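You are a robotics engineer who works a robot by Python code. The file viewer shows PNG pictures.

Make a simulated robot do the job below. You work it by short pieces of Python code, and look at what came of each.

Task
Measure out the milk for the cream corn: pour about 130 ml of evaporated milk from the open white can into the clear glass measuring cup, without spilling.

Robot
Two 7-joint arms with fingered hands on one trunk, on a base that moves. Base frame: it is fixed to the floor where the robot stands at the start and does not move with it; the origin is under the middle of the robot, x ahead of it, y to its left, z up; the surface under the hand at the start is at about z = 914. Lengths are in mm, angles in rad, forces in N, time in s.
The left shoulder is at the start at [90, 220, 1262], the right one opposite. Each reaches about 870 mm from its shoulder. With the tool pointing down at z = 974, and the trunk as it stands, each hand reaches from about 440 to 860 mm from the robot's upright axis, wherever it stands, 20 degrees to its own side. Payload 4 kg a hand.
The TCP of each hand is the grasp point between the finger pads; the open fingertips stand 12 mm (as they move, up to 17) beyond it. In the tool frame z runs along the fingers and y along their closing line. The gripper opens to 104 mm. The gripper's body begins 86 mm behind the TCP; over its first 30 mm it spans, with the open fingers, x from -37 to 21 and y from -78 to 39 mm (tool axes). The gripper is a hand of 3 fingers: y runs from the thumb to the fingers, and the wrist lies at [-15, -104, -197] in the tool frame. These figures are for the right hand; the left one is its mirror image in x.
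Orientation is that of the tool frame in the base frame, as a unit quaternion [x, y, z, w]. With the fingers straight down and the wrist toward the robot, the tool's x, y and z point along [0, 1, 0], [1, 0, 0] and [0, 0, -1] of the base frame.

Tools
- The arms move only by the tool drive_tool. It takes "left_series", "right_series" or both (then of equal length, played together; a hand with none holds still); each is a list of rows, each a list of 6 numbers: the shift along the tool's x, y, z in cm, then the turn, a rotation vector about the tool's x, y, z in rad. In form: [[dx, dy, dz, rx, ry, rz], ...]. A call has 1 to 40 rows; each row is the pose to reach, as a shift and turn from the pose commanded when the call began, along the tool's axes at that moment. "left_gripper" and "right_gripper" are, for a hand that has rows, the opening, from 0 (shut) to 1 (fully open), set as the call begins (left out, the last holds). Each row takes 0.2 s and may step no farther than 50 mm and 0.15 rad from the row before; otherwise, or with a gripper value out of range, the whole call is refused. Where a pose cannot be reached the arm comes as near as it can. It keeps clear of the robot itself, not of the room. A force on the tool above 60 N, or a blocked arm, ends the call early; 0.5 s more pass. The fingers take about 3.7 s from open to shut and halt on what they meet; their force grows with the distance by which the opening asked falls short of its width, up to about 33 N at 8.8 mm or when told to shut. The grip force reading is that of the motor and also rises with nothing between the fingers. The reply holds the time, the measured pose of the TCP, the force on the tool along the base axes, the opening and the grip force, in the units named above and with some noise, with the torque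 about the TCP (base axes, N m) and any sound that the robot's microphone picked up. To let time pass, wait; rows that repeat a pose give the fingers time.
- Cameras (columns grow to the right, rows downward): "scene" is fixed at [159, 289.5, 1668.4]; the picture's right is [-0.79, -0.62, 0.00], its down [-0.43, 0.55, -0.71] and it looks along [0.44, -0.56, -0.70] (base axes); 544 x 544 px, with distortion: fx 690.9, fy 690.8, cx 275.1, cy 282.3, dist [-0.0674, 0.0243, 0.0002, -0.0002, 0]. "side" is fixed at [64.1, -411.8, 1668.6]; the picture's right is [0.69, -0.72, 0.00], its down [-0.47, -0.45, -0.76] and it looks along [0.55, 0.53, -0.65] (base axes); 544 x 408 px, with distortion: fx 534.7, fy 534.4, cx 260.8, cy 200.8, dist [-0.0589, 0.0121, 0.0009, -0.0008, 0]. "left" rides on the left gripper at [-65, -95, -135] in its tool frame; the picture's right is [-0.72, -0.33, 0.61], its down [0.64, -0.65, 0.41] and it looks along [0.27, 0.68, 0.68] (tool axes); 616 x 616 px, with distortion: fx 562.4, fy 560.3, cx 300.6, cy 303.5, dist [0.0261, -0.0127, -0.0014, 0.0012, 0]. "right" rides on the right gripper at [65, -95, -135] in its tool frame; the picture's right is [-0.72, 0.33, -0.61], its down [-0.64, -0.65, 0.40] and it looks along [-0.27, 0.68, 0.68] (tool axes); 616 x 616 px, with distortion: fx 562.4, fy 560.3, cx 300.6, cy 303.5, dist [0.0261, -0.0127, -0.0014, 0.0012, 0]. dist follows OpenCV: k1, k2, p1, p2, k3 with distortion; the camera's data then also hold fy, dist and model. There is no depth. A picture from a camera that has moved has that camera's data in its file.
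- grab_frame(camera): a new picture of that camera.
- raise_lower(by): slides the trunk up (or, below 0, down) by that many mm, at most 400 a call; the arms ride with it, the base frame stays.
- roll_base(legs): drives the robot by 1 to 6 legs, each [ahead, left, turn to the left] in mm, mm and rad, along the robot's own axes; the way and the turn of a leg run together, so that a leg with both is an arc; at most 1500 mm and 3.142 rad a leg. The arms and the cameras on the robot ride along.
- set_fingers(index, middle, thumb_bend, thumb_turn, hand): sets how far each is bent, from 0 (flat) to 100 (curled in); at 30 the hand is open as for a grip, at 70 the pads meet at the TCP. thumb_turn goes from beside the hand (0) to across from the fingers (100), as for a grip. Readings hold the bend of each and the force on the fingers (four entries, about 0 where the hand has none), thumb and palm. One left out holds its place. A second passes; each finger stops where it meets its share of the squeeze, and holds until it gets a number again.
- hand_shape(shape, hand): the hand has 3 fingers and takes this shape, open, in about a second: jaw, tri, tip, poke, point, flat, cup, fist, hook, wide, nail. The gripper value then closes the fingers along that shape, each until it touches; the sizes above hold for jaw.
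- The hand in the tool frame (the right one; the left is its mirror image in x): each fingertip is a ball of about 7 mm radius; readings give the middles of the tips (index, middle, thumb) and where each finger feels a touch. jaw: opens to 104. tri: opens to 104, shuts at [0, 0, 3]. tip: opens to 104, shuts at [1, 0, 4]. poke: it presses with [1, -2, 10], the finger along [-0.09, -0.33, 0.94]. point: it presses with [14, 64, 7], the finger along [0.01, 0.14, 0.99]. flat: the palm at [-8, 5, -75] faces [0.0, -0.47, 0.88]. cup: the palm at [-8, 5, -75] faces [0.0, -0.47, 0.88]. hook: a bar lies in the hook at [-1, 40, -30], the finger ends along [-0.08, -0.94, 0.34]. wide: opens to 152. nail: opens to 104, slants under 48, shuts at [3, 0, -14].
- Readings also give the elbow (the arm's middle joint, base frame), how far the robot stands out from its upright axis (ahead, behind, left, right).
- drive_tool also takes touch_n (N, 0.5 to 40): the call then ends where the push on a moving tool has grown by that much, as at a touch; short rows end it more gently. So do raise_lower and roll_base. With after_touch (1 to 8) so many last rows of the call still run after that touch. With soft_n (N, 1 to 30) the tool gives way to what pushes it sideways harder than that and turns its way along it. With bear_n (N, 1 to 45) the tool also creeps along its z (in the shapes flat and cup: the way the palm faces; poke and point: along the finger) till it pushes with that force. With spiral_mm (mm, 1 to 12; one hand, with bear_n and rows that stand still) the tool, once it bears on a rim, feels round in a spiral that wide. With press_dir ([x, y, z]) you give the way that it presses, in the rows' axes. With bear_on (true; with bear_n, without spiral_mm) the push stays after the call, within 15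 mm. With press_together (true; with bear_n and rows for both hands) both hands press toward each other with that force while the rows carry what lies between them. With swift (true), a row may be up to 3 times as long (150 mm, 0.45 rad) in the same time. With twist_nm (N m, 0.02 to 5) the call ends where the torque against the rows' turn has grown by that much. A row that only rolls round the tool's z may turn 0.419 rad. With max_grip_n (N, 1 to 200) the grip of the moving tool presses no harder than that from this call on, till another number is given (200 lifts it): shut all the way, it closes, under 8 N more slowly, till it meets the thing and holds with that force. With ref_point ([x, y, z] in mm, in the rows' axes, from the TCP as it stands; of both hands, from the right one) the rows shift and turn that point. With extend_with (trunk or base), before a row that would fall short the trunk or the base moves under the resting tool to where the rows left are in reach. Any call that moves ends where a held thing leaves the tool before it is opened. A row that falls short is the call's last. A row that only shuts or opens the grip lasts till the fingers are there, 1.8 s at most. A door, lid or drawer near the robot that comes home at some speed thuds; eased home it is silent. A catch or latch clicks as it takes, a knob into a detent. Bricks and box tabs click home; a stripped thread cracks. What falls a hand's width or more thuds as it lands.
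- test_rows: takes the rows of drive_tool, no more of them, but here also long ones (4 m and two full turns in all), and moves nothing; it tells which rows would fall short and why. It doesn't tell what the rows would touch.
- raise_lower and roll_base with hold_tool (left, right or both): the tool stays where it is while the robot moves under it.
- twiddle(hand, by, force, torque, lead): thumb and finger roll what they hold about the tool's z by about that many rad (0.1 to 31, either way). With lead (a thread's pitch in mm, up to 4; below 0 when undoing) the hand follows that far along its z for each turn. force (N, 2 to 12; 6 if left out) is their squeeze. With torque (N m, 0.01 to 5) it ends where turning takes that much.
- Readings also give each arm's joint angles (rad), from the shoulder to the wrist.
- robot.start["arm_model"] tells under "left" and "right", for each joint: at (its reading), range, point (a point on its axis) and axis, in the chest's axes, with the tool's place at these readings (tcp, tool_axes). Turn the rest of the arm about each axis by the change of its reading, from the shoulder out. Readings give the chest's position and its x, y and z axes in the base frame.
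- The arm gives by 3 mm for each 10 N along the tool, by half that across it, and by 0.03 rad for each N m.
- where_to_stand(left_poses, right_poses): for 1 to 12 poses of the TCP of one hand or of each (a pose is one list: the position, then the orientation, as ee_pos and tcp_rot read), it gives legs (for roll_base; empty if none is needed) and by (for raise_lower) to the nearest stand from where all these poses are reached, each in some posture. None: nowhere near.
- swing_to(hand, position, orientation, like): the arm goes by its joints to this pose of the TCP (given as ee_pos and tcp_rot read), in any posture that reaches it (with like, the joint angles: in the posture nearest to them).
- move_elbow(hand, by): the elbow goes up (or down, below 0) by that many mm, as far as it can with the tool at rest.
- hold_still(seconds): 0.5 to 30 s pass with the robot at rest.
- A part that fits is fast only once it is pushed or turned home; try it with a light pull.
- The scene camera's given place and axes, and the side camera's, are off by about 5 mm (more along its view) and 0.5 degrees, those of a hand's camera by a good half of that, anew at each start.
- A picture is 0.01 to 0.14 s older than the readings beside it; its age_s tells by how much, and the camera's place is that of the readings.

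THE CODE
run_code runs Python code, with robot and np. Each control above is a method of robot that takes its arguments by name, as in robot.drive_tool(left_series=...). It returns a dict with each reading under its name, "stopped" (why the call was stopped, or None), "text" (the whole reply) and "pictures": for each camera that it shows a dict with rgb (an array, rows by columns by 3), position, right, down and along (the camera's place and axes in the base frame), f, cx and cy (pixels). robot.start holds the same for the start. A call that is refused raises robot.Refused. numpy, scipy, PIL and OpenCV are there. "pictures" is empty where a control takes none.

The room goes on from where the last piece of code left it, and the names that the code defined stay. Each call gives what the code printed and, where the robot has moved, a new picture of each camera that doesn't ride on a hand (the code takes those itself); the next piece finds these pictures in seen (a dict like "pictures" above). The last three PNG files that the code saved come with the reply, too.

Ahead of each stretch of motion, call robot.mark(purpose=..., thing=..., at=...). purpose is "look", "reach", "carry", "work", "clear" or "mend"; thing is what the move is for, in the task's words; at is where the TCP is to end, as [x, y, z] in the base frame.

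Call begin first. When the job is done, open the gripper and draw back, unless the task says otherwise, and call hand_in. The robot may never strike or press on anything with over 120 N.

Request:
begin()

```text
The code runs in /workdir/runs/start0.
t: 0.0
left_ee_pos: [589.8, 95.8, 1240.3]
left_tcp_rot: [0.708, 0.707, 0.0, -0.001]
left_contact_force: [-0.2, 0.7, -0.5]
left_wrist_torque: [-0.03, -0.01, 0.03]
left_gripper_width: 103.4
left_gripper_force: 0.1
left_shape: jaw
left_bend: [30.0, 30.0, 30.0, 97.0]
left_finger forces: [0.1, 0.1, 0.0, 0.0, 0.0, 0.0]
left_fingertips: [[-6.0, 58.2, 3.1], [10.6, 59.8, 4.0], [-0.4, -58.9, 2.2]]
left_joint angles: [1.34, 0.777, -0.607, 1.805, 1.004, -1.88, 0.995]
left_elbow: [378.6, 358.8, 1261.2]
right_ee_pos: [495.2, -325.7, 1272.3]
right_tcp_rot: [0.706, 0.708, 0.0, -0.002]
right_contact_force: [0.2, 0.4, -0.3]
right_wrist_torque: [-0.01, 0.02, -0.01]
right_gripper_width: 103.6
right_gripper_force: 0.0
right_shape: jaw
right_bend: [30.0, 30.0, 30.0, 97.0]
right_finger forces: [0.0, 0.0, 0.1, 0.0, 0.0, 0.0]
right_fingertips: [[5.9, 57.9, 3.1], [-11.3, 58.3, 4.3], [0.6, -58.8, 1.9]]
right_joint angles: [0.972, 1.655, -0.337, 2.03, 1.58, -1.518, 0.707]
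right_elbow: [166.4, -525.3, 1327.8]
trunk travel left (down, up): [-661.0, 279.0]
robot x, y, heading: [2.2, 2.4, 0.004]
stands out: [666.0, 306.0, 434.0, 596.0]
chest position: [3.1, -1.4, 1245.2]
chest axes: [[1.0, 0.0, -0.0025], [0.0, 1.0, 0.001], [0.0025, -0.001, 1.0]]
at 0 s; pictures: scene, side
```

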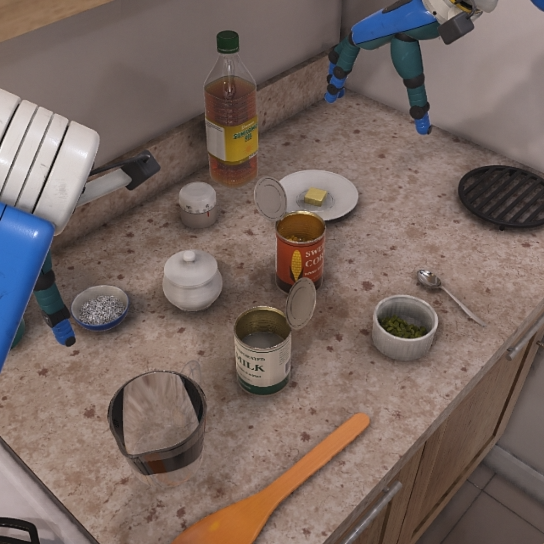

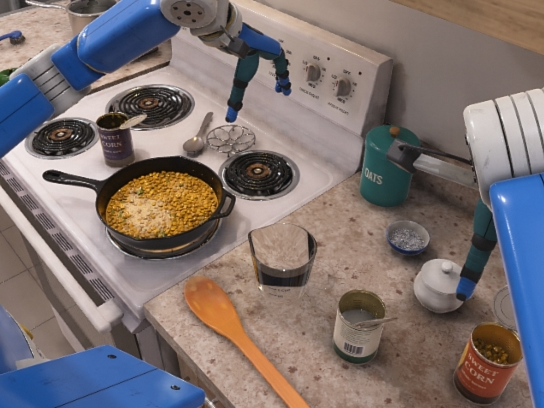

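```python
import numpy as np, cv2
from PIL import Image
print(robot.start.keys())
print(robot.start["arm_model"])
P={}
for c in ["scene","side","left","right"]:
    r=robot.grab_frame(camera=c)
    P[c]=r["pictures"][c]
    print(c,{k:v for k,v in P[c].items() if k!="rgb"})
def save(a,n,s=1,box=None):
    if box is not None: a=a[box[1]:box[3],box[0]:box[2]]
    im=Image.fromarray(np.ascontiguousarray(a).astype(np.uint8))
    if s!=1: im=im.resize((int(im.width*s),int(im.height*s)),Image.LANCZOS)
    im.save(n)
save(P["left"]["rgb"],"l.png",1.5);save(P["right"]["rgb"],"r.png",1.5)
save(P["scene"]["rgb"],"s.png",4,(90,250,340,500))
```

```text
dict_keys(['stopped', 'text', 't', 'left_ee_pos', 'left_tcp_rot', 'left_contact_force', 'left_wrist_torque', 'left_gripper_width', 'left_gripper_force', 'left_shape', 'left_bend', 'left_finger forces', 'left_fingertips', 'left_joint angles', 'left_elbow', 'right_ee_pos', 'right_tcp_rot', 'right_contact_force', 'right_wrist_torque', 'right_gripper_width', 'right_gripper_force', 'right_shape', 'right_bend', 'right_finger forces', 'right_fingertips', 'right_joint angles', 'right_elbow', 'trunk travel left (down, up)', 'robot x, y, heading', 'stands out', 'chest position', 'chest axes', 'pictures', 'arm_model'])
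{'left': {'at': [1.34129, 0.77667, -0.60685, 1.80397, 1.00444, -1.88042, 0.99519], 'range': [[-1.15192, 2.96706], [-0.40143, 2.56563], [-2.56563, 2.56563], [0.03491, 2.51327], [-2.86234, 2.86234], [-2.00713, 2.00713], [-3.00197, 3.00197]], 'point': [[66.9, 156.3, 0.9], [87.0, 221.6, 16.1], [170.1, 269.4, 10.8], [377.1, 359.9, 15.0], [428.8, 287.8, 74.3], [478.5, 114.0, 195.5], [511.8, 114.0, 151.7]], 'axis': [[0.0007, -0.9556, -0.2945], [0.2253, -0.2868, 0.9311], [-0.8654, -0.498, 0.056], [0.2392, -0.5087, -0.8271], [-0.2285, 0.7984, -0.5571], [-0.6679, -0.5449, -0.5069], [-0.605, 0.0008, 0.7962]], 'slides': [False, False, False, False, False, False, False], 'tcp': [583.8, 98.7, -1.3], 'tool_axes': [[0.0, 1.0, -0.001], [1.0, 0.0, 0.004], [0.004, -0.001, -1.0]]}, 'right': {'at': [0.97215, 1.65457, -0.33667, 2.03052, 1.58005, -1.51879, 0.70738], 'range': [[-1.15192, 2.96706], [-0.40143, 2.56563], [-2.56563, 2.56563], [0.03491, 2.51327], [-2.86234, 2.86234], [-2.00713, 2.00713], [-3.00197, 3.00197]], 'point': [[66.9, -153.7, 1.2], [83.9, -221.1, 9.9], [100.9, -314.0, 26.7], [164.5, -523.7, 82.3], [244.9, -480.0, 137.1], [383.3, -338.7, 227.9], [416.6, -338.7, 184.1]], 'axis': [[-0.0007, -0.955, 0.2965], [-0.5615, -0.2449, -0.7904], [0.1769, -0.9686, 0.1745], [-0.5775, 0.0415, 0.8154], [0.6358, 0.6493, 0.4173], [0.5175, -0.7597, 0.3938], [0.605, -0.0007, -0.7963]], 'slides': [False, False, False, False, False, False, False], 'tcp': [488.5, -323.7, 31.1], 'tool_axes': [[0.0, 1.0, -0.0008], [1.0, 0.0, 0.0039], [0.0039, -0.0008, -1.0]]}}
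scene {'position': array([ 159. ,  289.5, 1668.4]), 'right': array([-0.7875, -0.6163,  0.    ]), 'down': array([-0.433 ,  0.5533, -0.7116]), 'along': array([ 0.4385, -0.5604, -0.7026]), 'f': 690.9, 'cx': 275.1, 'cy': 282.3, 'fy': 690.8, 'dist': array([-0.0674,  0.0243,  0.0002, -0.0002,  0.    ]), 'model': 'radial', 'age_s': 0.02}
side {'position': array([  64.1, -411.8, 1668.6]), 'right': array([ 0.6937, -0.7202,  0.    ]), 'down': array([-0.4687, -0.4515, -0.7593]), 'along': array([ 0.5469,  0.5267, -0.6508]), 'f': 534.7, 'cx': 260.8, 'cy': 200.8, 'fy': 534.4, 'dist': array([-0.0589,  0.0121,  0.0009, -0.0008,  0.    ]), 'model': 'radial', 'age_s': 0.025}
left {'position': array([ 495.8,   32. , 1375.3]), 'right': array([-0.328 , -0.7182, -0.6136]), 'down': array([-0.6526,  0.642 , -0.4025]), 'along': array([ 0.683 ,  0.2685, -0.6793]), 'f': 562.4, 'cx': 300.6, 'cy': 303.5, 'fy': 560.3, 'dist': array([ 0.0261, -0.0127, -0.0014,  0.0012,  0.    ]), 'model': 'radial', 'age_s': 0.021}
right {'position': array([ 401.6, -263.1, 1409.4]), 'right': array([ 0.3264, -0.7206,  0.6117]), 'down': array([-0.6534, -0.6397, -0.4048]), 'along': array([ 0.6831, -0.2676, -0.6796]), 'f': 562.4, 'cx': 300.6, 'cy': 303.5, 'fy': 560.3, 'dist': array([ 0.0261, -0.0127, -0.0014,  0.0012,  0.    ]), 'model': 'radial', 'age_s': 0.035}
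at 0 s; pictures: l.png, r.png, s.png
```

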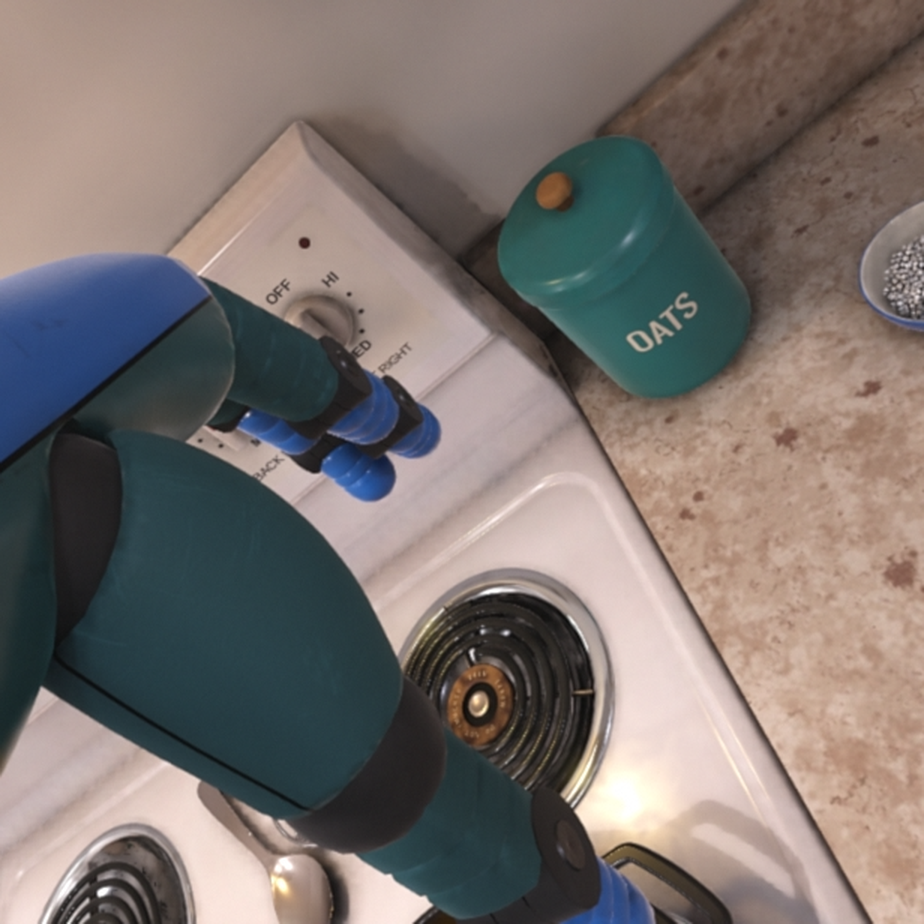

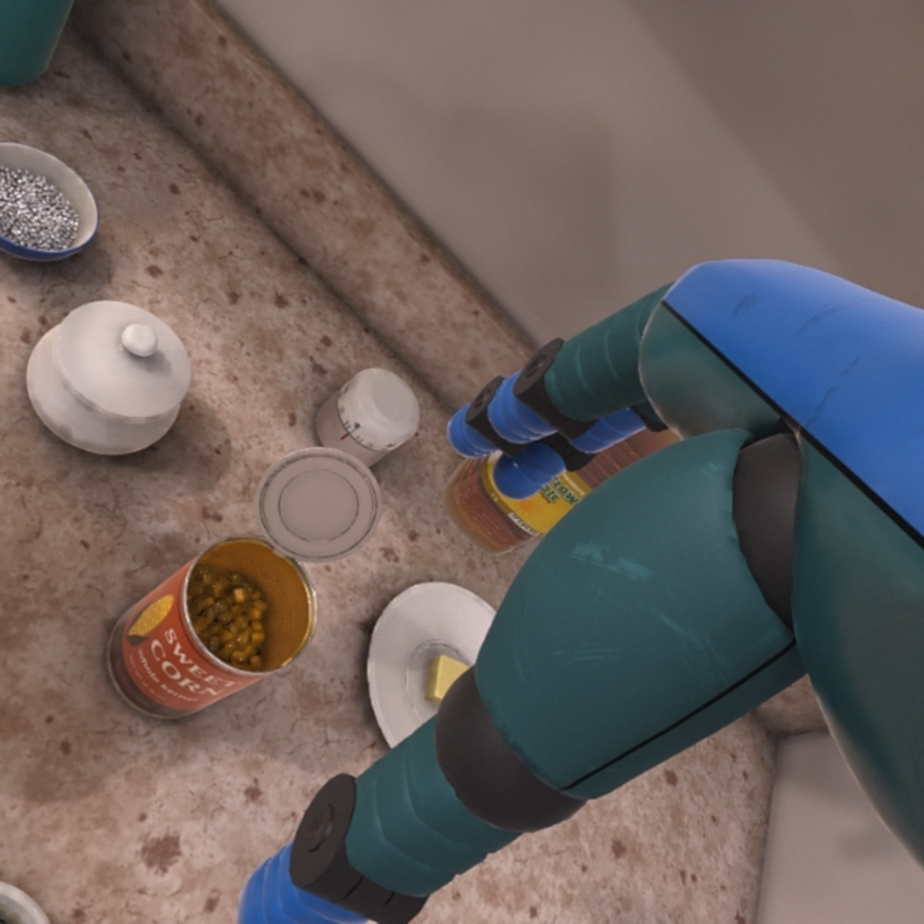

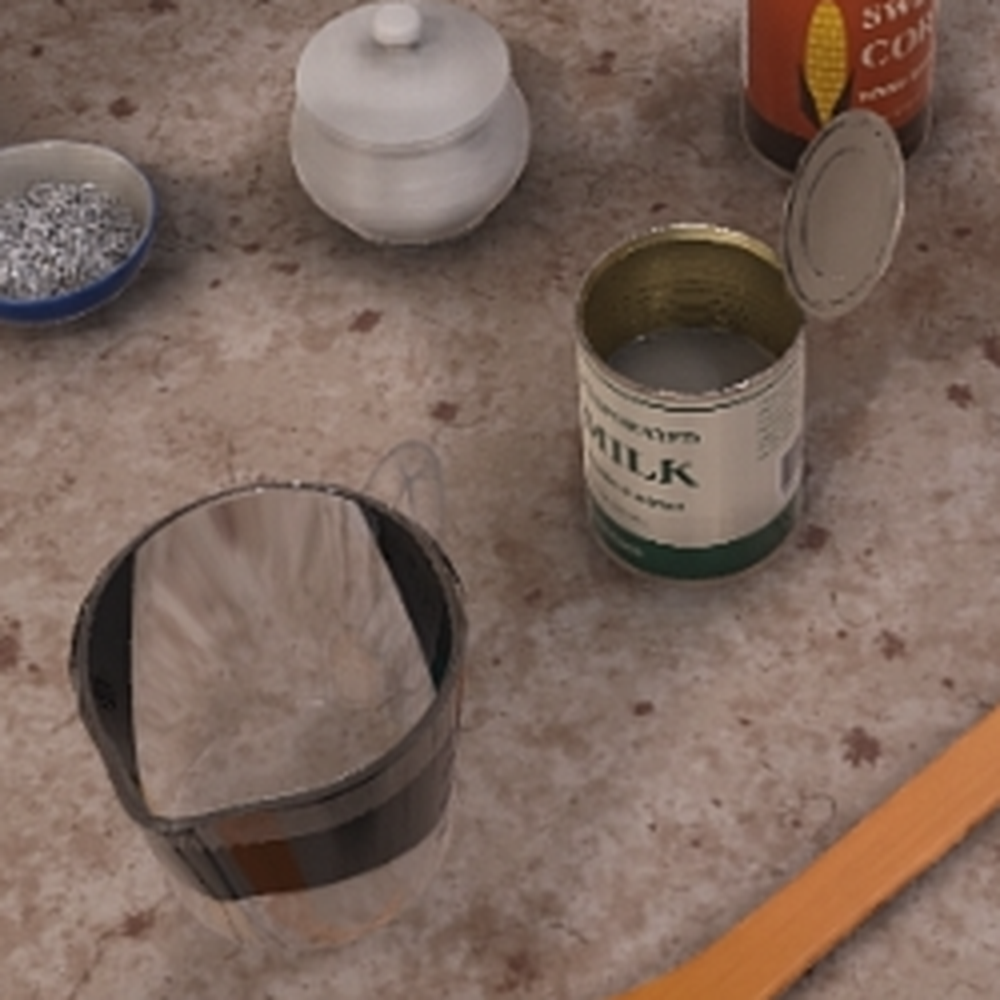

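```python
def avg(c,n=8):
    fr=[robot.grab_frame(camera=c) for i in range(n)]
    p=dict(fr[-1]["pictures"][c]); p["rgb"]=np.mean([f["pictures"][c]["rgb"].astype(float) for f in fr],0)
    print(fr[-1].get("t"))
    return p
S0=avg("scene");D0=avg("side")
def grid(a,n,s,box,step=10,gain=1.0):
    from PIL import ImageDraw
    x0,y0,x1,y1=box
    im=Image.fromarray(np.clip(a[y0:y1,x0:x1]*gain,0,255).astype(np.uint8)).resize(((x1-x0)*s,(y1-y0)*s),Image.BICUBIC)
    d=ImageDraw.Draw(im)
    for x in range((x0//step+1)*step,x1,step):
        X=(x-x0+.5)*s; d.line([(X,0),(X,8)],fill=(255,255,0)); d.text((X+2,8),str(x),fill=(255,255,0))
        for y in range((y0//step+1)*step,y1,step):
            Y=(y-y0+.5)*s; d.point([(X,Y),(X+1,Y),(X-1,Y),(X,Y+1),(X,Y-1)],fill=(0,255,255))
    for y in range((y0//step+1)*step,y1,step):
        Y=(y-y0+.5)*s; d.line([(0,Y),(8,Y)],fill=(255,255,0)); d.text((10,Y-4),str(y),fill=(255,255,0))
    im.save(n); return im
grid(D0["rgb"],"a.png",10,(235,210,335,310))
grid(D0["rgb"],"b.png",10,(320,275,420,375))
grid(S0["rgb"],"c.png",8,(215,270,335,400))
```

```text
None
None
at 0 s; pictures: a.png, b.png, c.png
```

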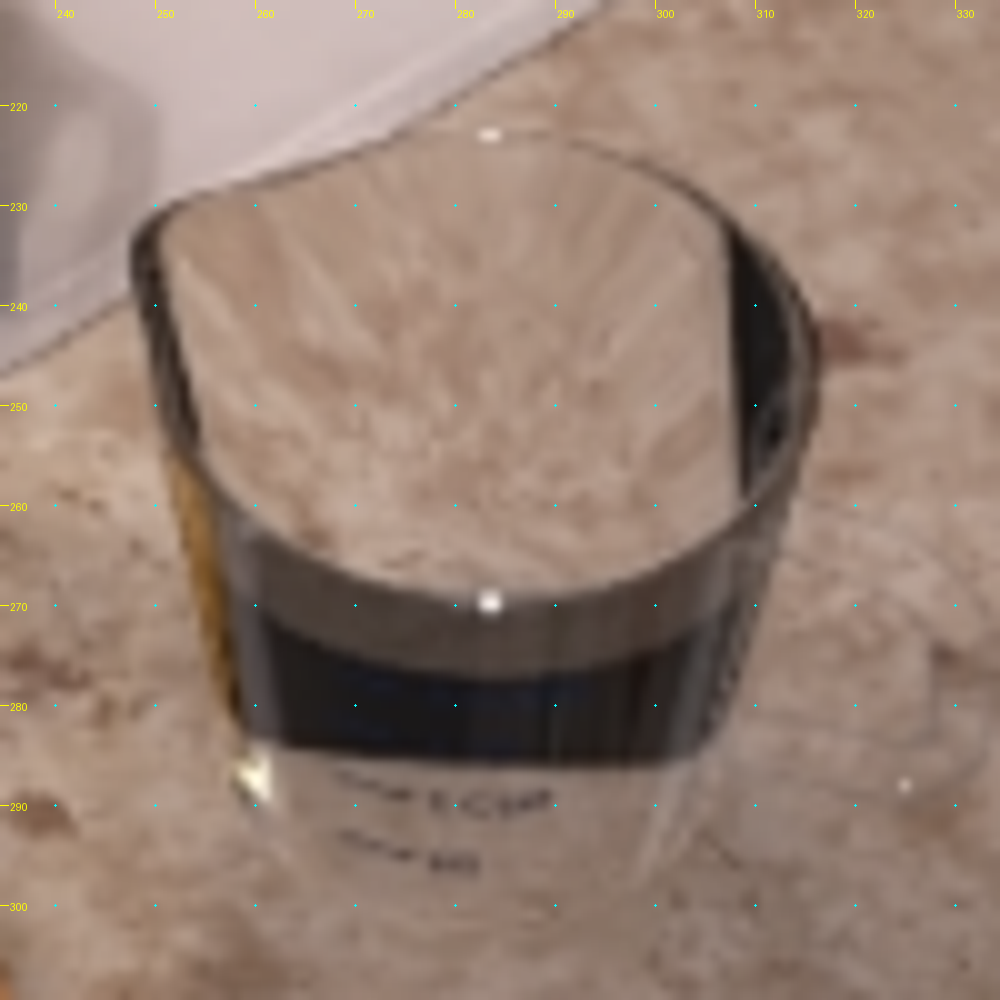

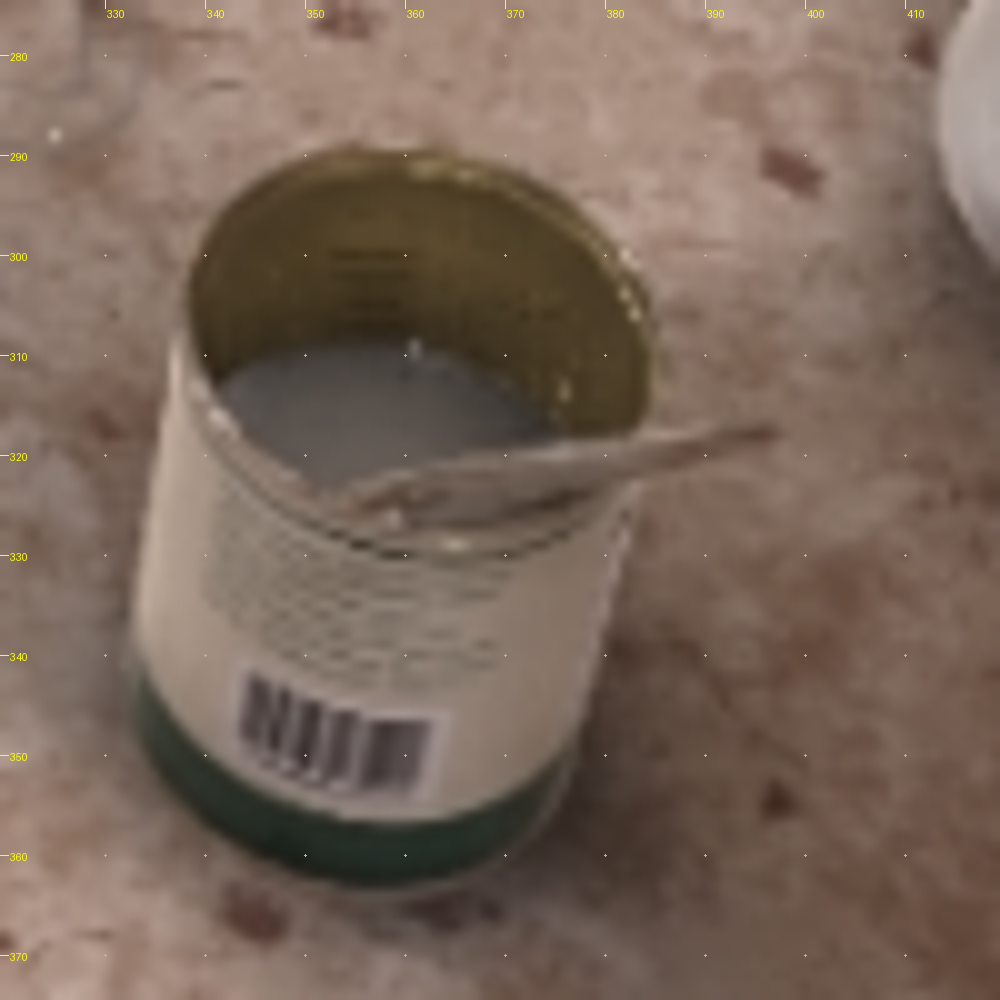

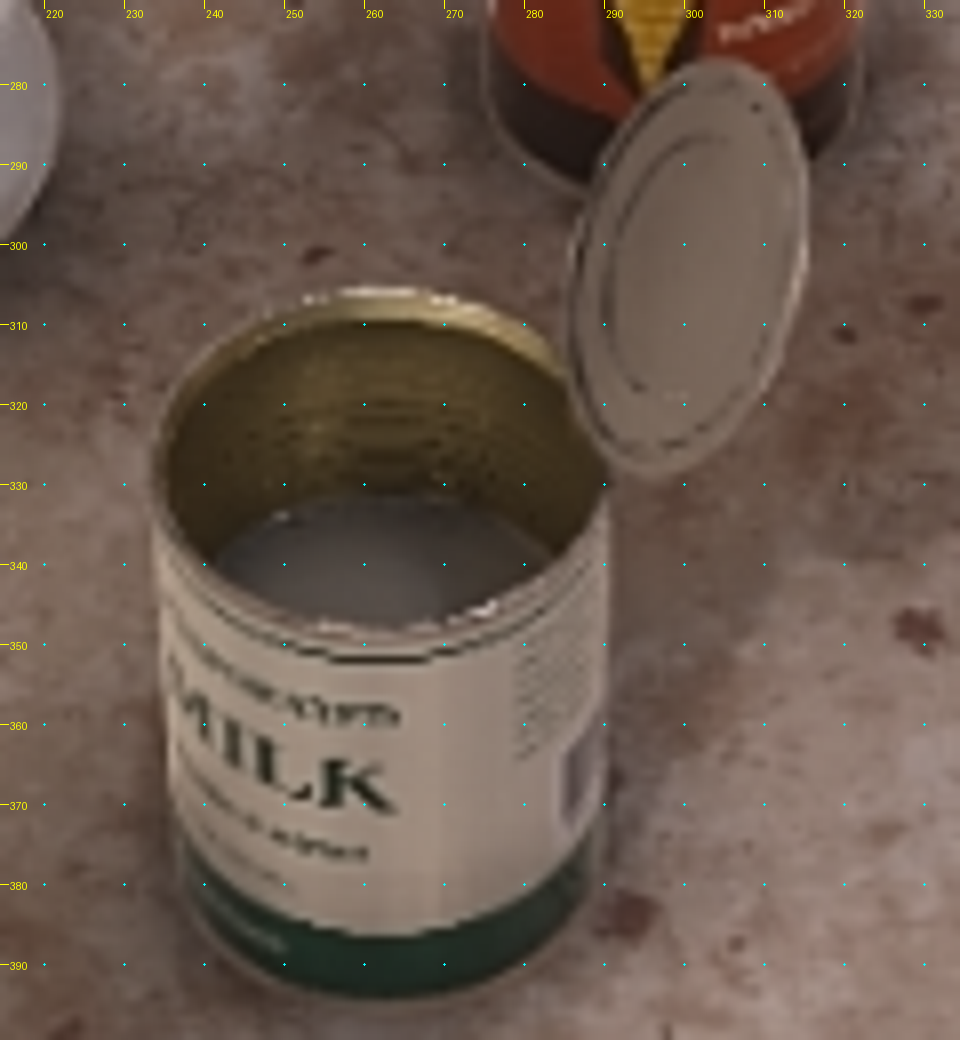

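```python
from scipy.optimize import least_squares
from scipy.spatial.transform import Rotation as Rot
def KR(p):
    K=np.array([[p["f"],0,p["cx"]],[0,p["fy"],p["cy"]],[0,0,1.]])
    R=np.array([p["right"],p["down"],p["along"]],float)
    u,s,vt=np.linalg.svd(R); R=u@vt
    return K,R
def proj(p,X):
    K,R=KR(p); X=np.atleast_2d(np.array(X,float))
    Xc=(X-p["position"])@R.T
    uv,_=cv2.projectPoints(Xc,np.zeros(3),np.zeros(3),K,np.array(p["dist"],float))
    return uv.reshape(-1,2)
def ray(p,uv):
    K,R=KR(p); uv=np.atleast_2d(np.array(uv,float))
    n=cv2.undistortPoints(uv.reshape(-1,1,2),K,np.array(p["dist"],float)).reshape(-1,2)
    d=np.c_[n,np.ones(len(n))]@R
    return d/np.linalg.norm(d,axis=1)[:,None]
def onz(p,uv,z):
    d=ray(p,uv); t=(z-p["position"][2])/d[:,2]
    return p["position"]+d*t[:,None]
def tri(*pairs):
    A=np.zeros((3,3));b=np.zeros(3);L=[]
    for p,uv in pairs:
        d=ray(p,uv)[0]; M=np.eye(3)-np.outer(d,d); A+=M;b+=M@p["position"];L.append((M,p["position"]))
    X=np.linalg.solve(A,b)
    return X.round(1),[round(float(np.linalg.norm(M@(X-o))),1) for M,o in L]
def circ(P2):
    A=np.c_[2*P2[:,0],2*P2[:,1],np.ones(len(P2))]; s=np.linalg.lstsq(A,(P2[:,:2]**2).sum(1),rcond=None)[0]
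    r=np.sqrt(s[2]+s[0]**2+s[1]**2); return np.round([s[0],s[1],r,np.std(np.hypot(P2[:,0]-s[0],P2[:,1]-s[1]))],2)
def g2p(pts,s,x0,y0): return np.array(pts,float)/s+[x0-.5,y0-.5]
canS=g2p([(152,470),(180,390),(260,318),(385,287),(500,312),(560,360),(608,480),(570,562),(490,614),(380,636),(260,612),(180,548)],8,215,270)
canD=g2p([(183,290),(210,215),(290,160),(380,146),(480,163),(580,212),(640,285),(658,360),(455,545),(300,490),(215,418)],10,320,275)
for z in [985,990,995,1000,1005,1010]:
    print(z,circ(onz(S0,canS,z)),circ(onz(D0,canD,z)))
baseS=g2p([(178,890),(215,950),(290,995),(385,1010),(480,992),(560,940),(596,880)],8,215,270)
baseD=g2p([(125,720),(165,805),(250,868),(375,898),(470,880),(545,825),(578,760)],10,320,275)
for z in [905,910,914,920]:
    print(z,circ(onz(S0,baseS,z)),circ(onz(D0,baseD,z)))
grid(S0["rgb"],"a.png",8,(100,350,220,500))
grid(S0["rgb"],"b.png",2,(0,0,544,544),50)
grid(D0["rgb"],"c.png",2,(0,0,544,408),50)
```

```text
985 [ 5.4742e+02 -1.7918e+02  3.8000e+01  5.1000e-01] [ 560.55 -156.87   38.73    0.82]
990 [ 5.4457e+02 -1.7575e+02  3.7720e+01  5.1000e-01] [ 556.92 -158.73   38.45    0.81]
995 [ 5.4173e+02 -1.7232e+02  3.7440e+01  5.0000e-01] [ 553.29 -160.59   38.17    0.81]
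1000 [ 5.3889e+02 -1.6889e+02  3.7160e+01  5.0000e-01] [ 549.66 -162.46   37.88    0.8 ]
1005 [ 5.3605e+02 -1.6546e+02  3.6880e+01  5.0000e-01] [ 546.03 -164.32   37.6     0.8 ]
1010 [ 5.3321e+02 -1.6203e+02  3.6610e+01  4.9000e-01] [ 542.39 -166.19   37.32    0.79]
905 [ 5.3790e+02 -1.6664e+02  3.7830e+01  1.8000e-01] [ 5.4829e+02 -1.6362e+02  3.8620e+01  2.3000e-01]
910 [ 5.3542e+02 -1.6365e+02  3.7580e+01  1.8000e-01] [ 5.4512e+02 -1.6525e+02  3.8370e+01  2.3000e-01]
914 [ 5.3344e+02 -1.6126e+02  3.7380e+01  1.8000e-01] [ 5.4259e+02 -1.6655e+02  3.8160e+01  2.3000e-01]
920 [ 5.3046e+02 -1.5768e+02  3.7080e+01  1.8000e-01] [ 5.3878e+02 -1.6850e+02  3.7860e+01  2.2000e-01]
at 0 s; pictures: a.png, b.png, c.png
```

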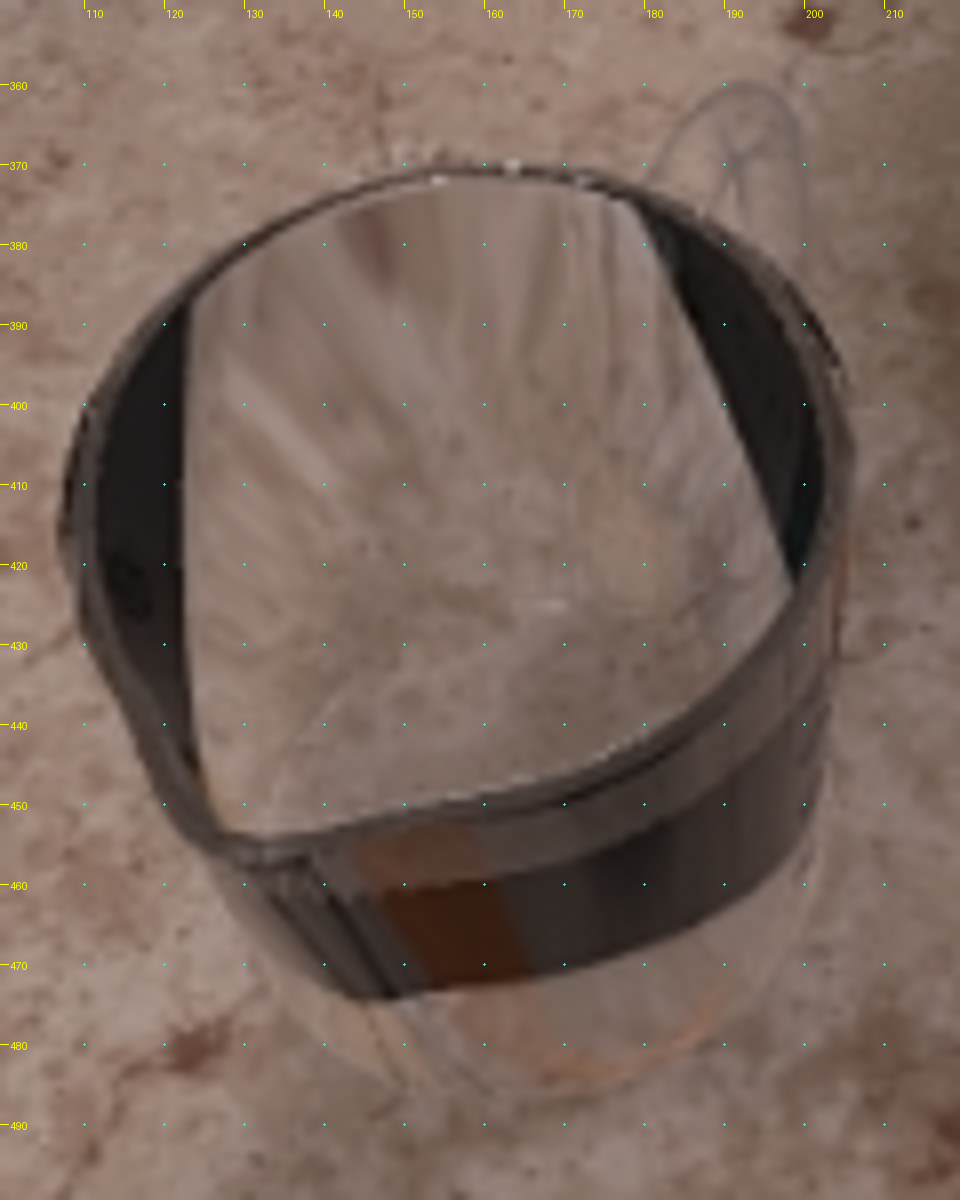

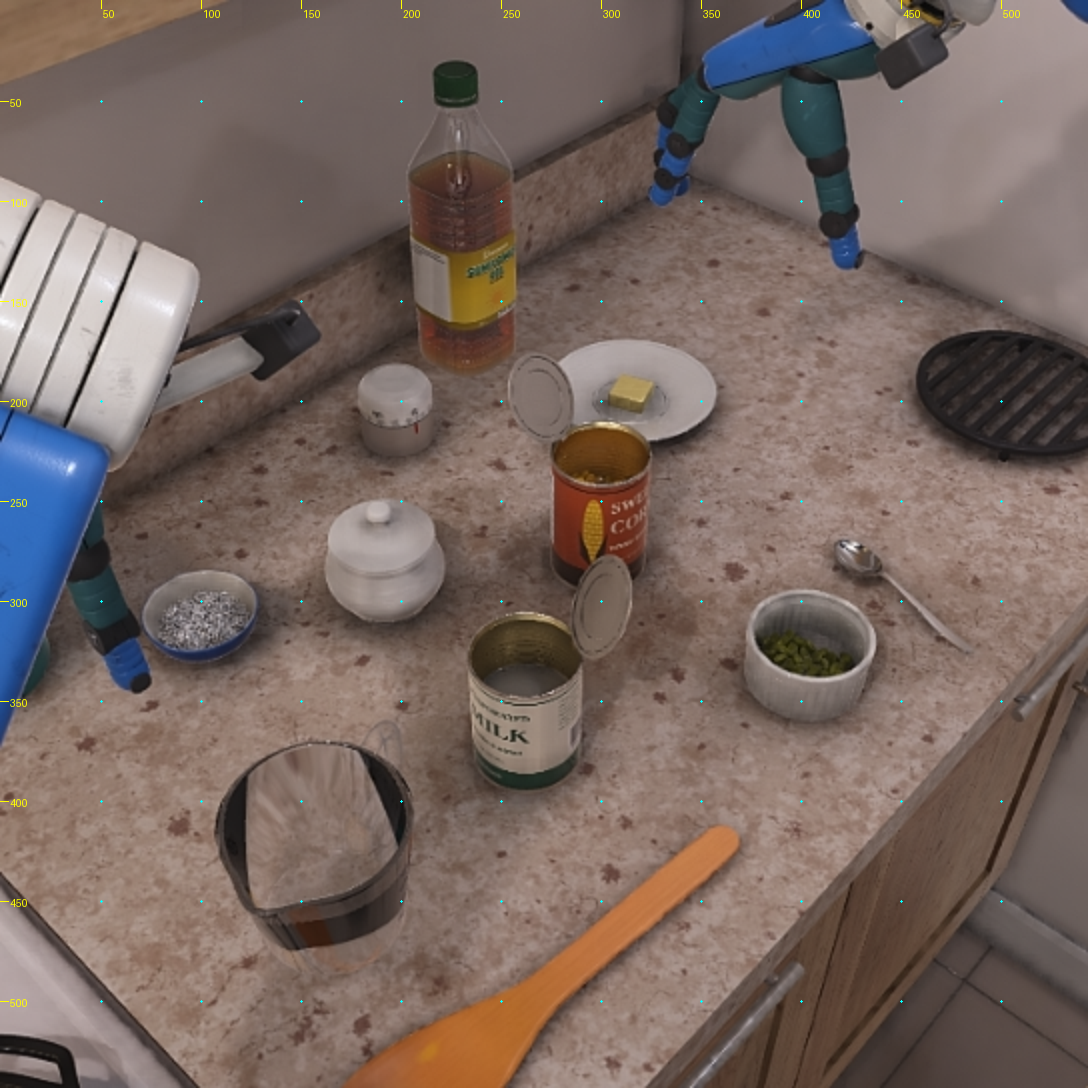

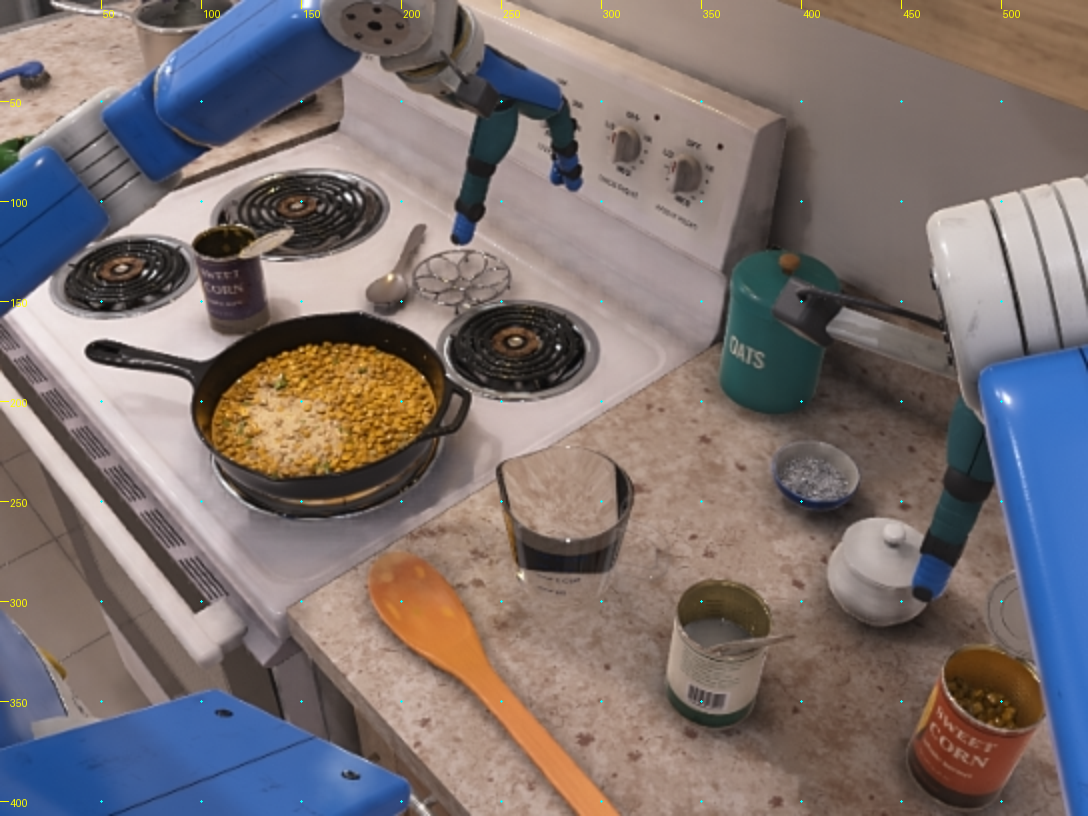

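```python
np.set_printoptions(suppress=True,precision=2,linewidth=160)
L0=avg("left",4);R0=avg("right",4)
def ortho(p,z=914,xr=(300,1000),yr=(-750,150),s=1.0):
    xs=np.arange(xr[1],xr[0],-s); ys=np.arange(yr[1],yr[0],-s)
    Y,X=np.meshgrid(ys,xs)
    Pw=np.c_[X.ravel(),Y.ravel(),np.full(X.size,z)]
    K,R=KR(p); Xc=(Pw-p["position"])@R.T
    x=Xc[:,0]/Xc[:,2];y=Xc[:,1]/Xc[:,2];r2=x*x+y*y;k1,k2,p1,p2,k3=p["dist"]
    f=1+k1*r2+k2*r2*r2
    u=(x*f+2*p1*x*y+p2*(r2+2*x*x))*K[0,0]+K[0,2]; v=(y*f+p1*(r2+2*y*y)+2*p2*x*y)*K[1,1]+K[1,2]
    u[(r2>1)|(Xc[:,2]<0)]=-10
    return cv2.remap(p["rgb"].astype(np.float32),u.reshape(X.shape).astype(np.float32),v.reshape(X.shape).astype(np.float32),cv2.INTER_CUBIC)
O={k:ortho(p) for k,p in dict(S=S0,D=D0,L=L0,R=R0).items()}
save(np.clip(np.vstack([np.hstack([O["S"],O["D"]]),np.hstack([O["L"],O["R"]])]),0,255),"a.png")
```

```text
None
None
at 0 s; pictures: a.png
```

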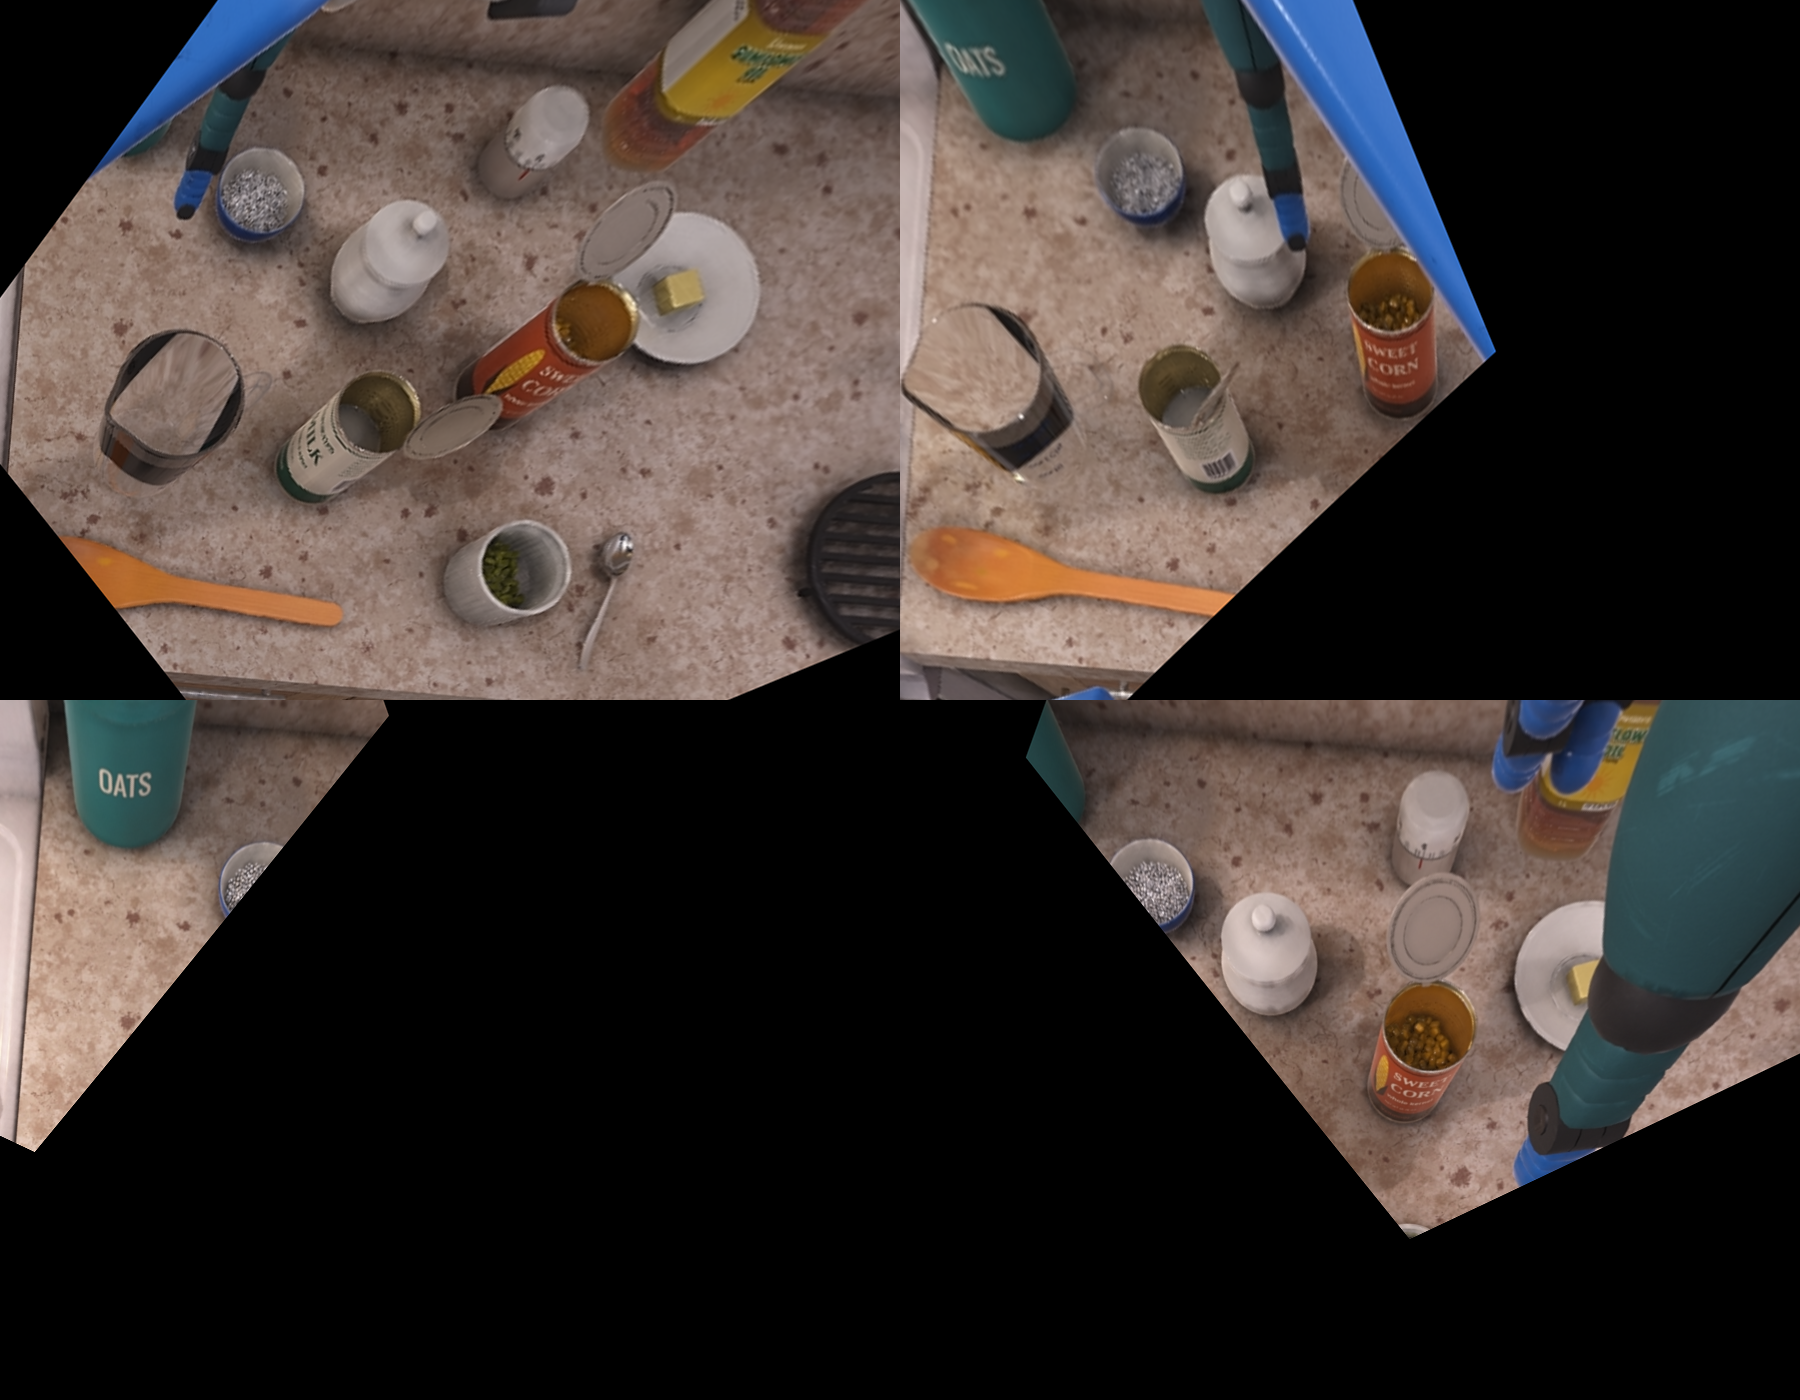

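```python
def hp(o):
    g=np.log(np.clip(o.mean(2),5,255)).astype(np.float32)
    return cv2.GaussianBlur(g,(0,0),1.2)-cv2.GaussianBlur(g,(0,0),8)
def match(pa,pb,z=914,w=20,sr=18,thr=0.7,xr=(300,1000),yr=(-750,150)):
    Oa,Ob=ortho(pa,z,xr,yr),ortho(pb,z,xr,yr);A,B=hp(Oa),hp(Ob);out=[]
    for i in range(w+sr,A.shape[0]-w-sr,20):
        for j in range(w+sr,A.shape[1]-w-sr,20):
            if Oa[i-w:i+w+1,j-w:j+w+1].sum(2).min()<60 or Ob[i-w:i+w+1,j-w:j+w+1].sum(2).min()<60: continue
            T=A[i-w:i+w+1,j-w:j+w+1]
            if T.std()>0.1: continue
            m=cv2.matchTemplate(B[i-w-sr:i+w+sr+1,j-w-sr:j+w+sr+1],T,cv2.TM_CCOEFF_NORMED)
            a,b=np.unravel_index(m.argmax(),m.shape)
            if m.max()<thr or a in(0,2*sr) or b in(0,2*sr): continue
            m2=m.copy(); m2[max(0,a-5):a+6,max(0,b-5):b+6]=0
            if m2.max()>m.max()-0.2: continue
            da=0.5*(m[a-1,b]-m[a+1,b])/(m[a-1,b]-2*m[a,b]+m[a+1,b]); db=0.5*(m[a,b-1]-m[a,b+1])/(m[a,b-1]-2*m[a,b]+m[a,b+1])
            Xa=np.array([xr[1]-i,yr[1]-j,z]);Xb=np.array([xr[1]-(i+a-sr+da),yr[1]-(j+b-sr+db),z])
            if Xa[0]>890: continue
            out.append((proj(pa,Xa)[0],proj(pb,Xb)[0],Xa,Xb-Xa))
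    return out
C=dict(S=S0,D=D0,L=L0,R=R0);M={}
for a,b in [("S","D"),("S","L"),("S","R"),("D","L"),("D","R"),("L","R")]:
    M[a,b]=match(C[a],C[b])
    if M[a,b]: 
        d=np.array([m[3] for m in M[a,b]]);print(a,b,len(d),np.median(d,0),d.std(0))
st=robot.start
def T(r,h): return np.array(r[h+"_ee_pos"],float),Rot.from_quat(r[h+"_tcp_rot"]).as_matrix()
def overlay(p,pts,n,s,box,gain=1,lines=()):
    from PIL import ImageDraw
    im=grid(p["rgb"],n,s,box,gain=gain,step=10 if s>=5 else 50);d=ImageDraw.Draw(im)
    if len(pts):
      for u in proj(p,pts):
        x,y=(u-[box[0]-.5,box[1]-.5])*s; d.ellipse([x-1.5,y-1.5,x+1.5,y+1.5],fill=(255,0,0))
    im.save(n);return im
def ball(p,c,r=7,n=20):
    d=c-p["position"];d/=np.linalg.norm(d);a=np.cross(d,[0,0,1]);a/=np.linalg.norm(a);b=np.cross(d,a)
    t=np.linspace(0,2*np.pi,n,endpoint=False);return np.vstack([c,c+r*(np.outer(np.cos(t),a)+np.outer(np.sin(t),b))])
tips={}
for h in("left","right"):
    p,R=T(st,h);tips[h]=p+np.array(st[h+"_fingertips"])@R.T
ims=[overlay(S0,np.vstack([ball(S0,c) for c in tips["right"]]),"t.png",6,(310,60,450,150)),
overlay(S0,np.vstack([ball(S0,c) for c in tips["left"]]),"t.png",6,(0,280,140,370)),
overlay(D0,np.vstack([ball(D0,c) for c in tips["left"]]),"t.png",6,(190,50,330,140)),
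overlay(D0,np.vstack([ball(D0,c) for c in tips["right"]]),"t.png",6,(400,240,540,330))]
save(np.vstack([np.hstack([np.array(ims[0]),np.array(ims[1])]),np.hstack([np.array(ims[2]),np.array(ims[3])])]),"t.png")
```

```text
S D 97 [11.15 -6.01  0.  ] [2.6  1.44 0.  ]
S L 25 [ 7.09 -6.96  0.  ] [0.78 0.39 0.  ]
S R 58 [  9.81 -14.94   0.  ] [0.72 0.96 0.  ]
D L 40 [-5.21 -3.36  0.  ] [0.54 0.3  0.  ]
D R 13 [-5.86 -6.05  0.  ] [2.35 1.3  0.  ]
L R 3 [-0.87 -4.97  0.  ] [0.23 0.1  0.  ]
at 0 s; pictures: t.png
```

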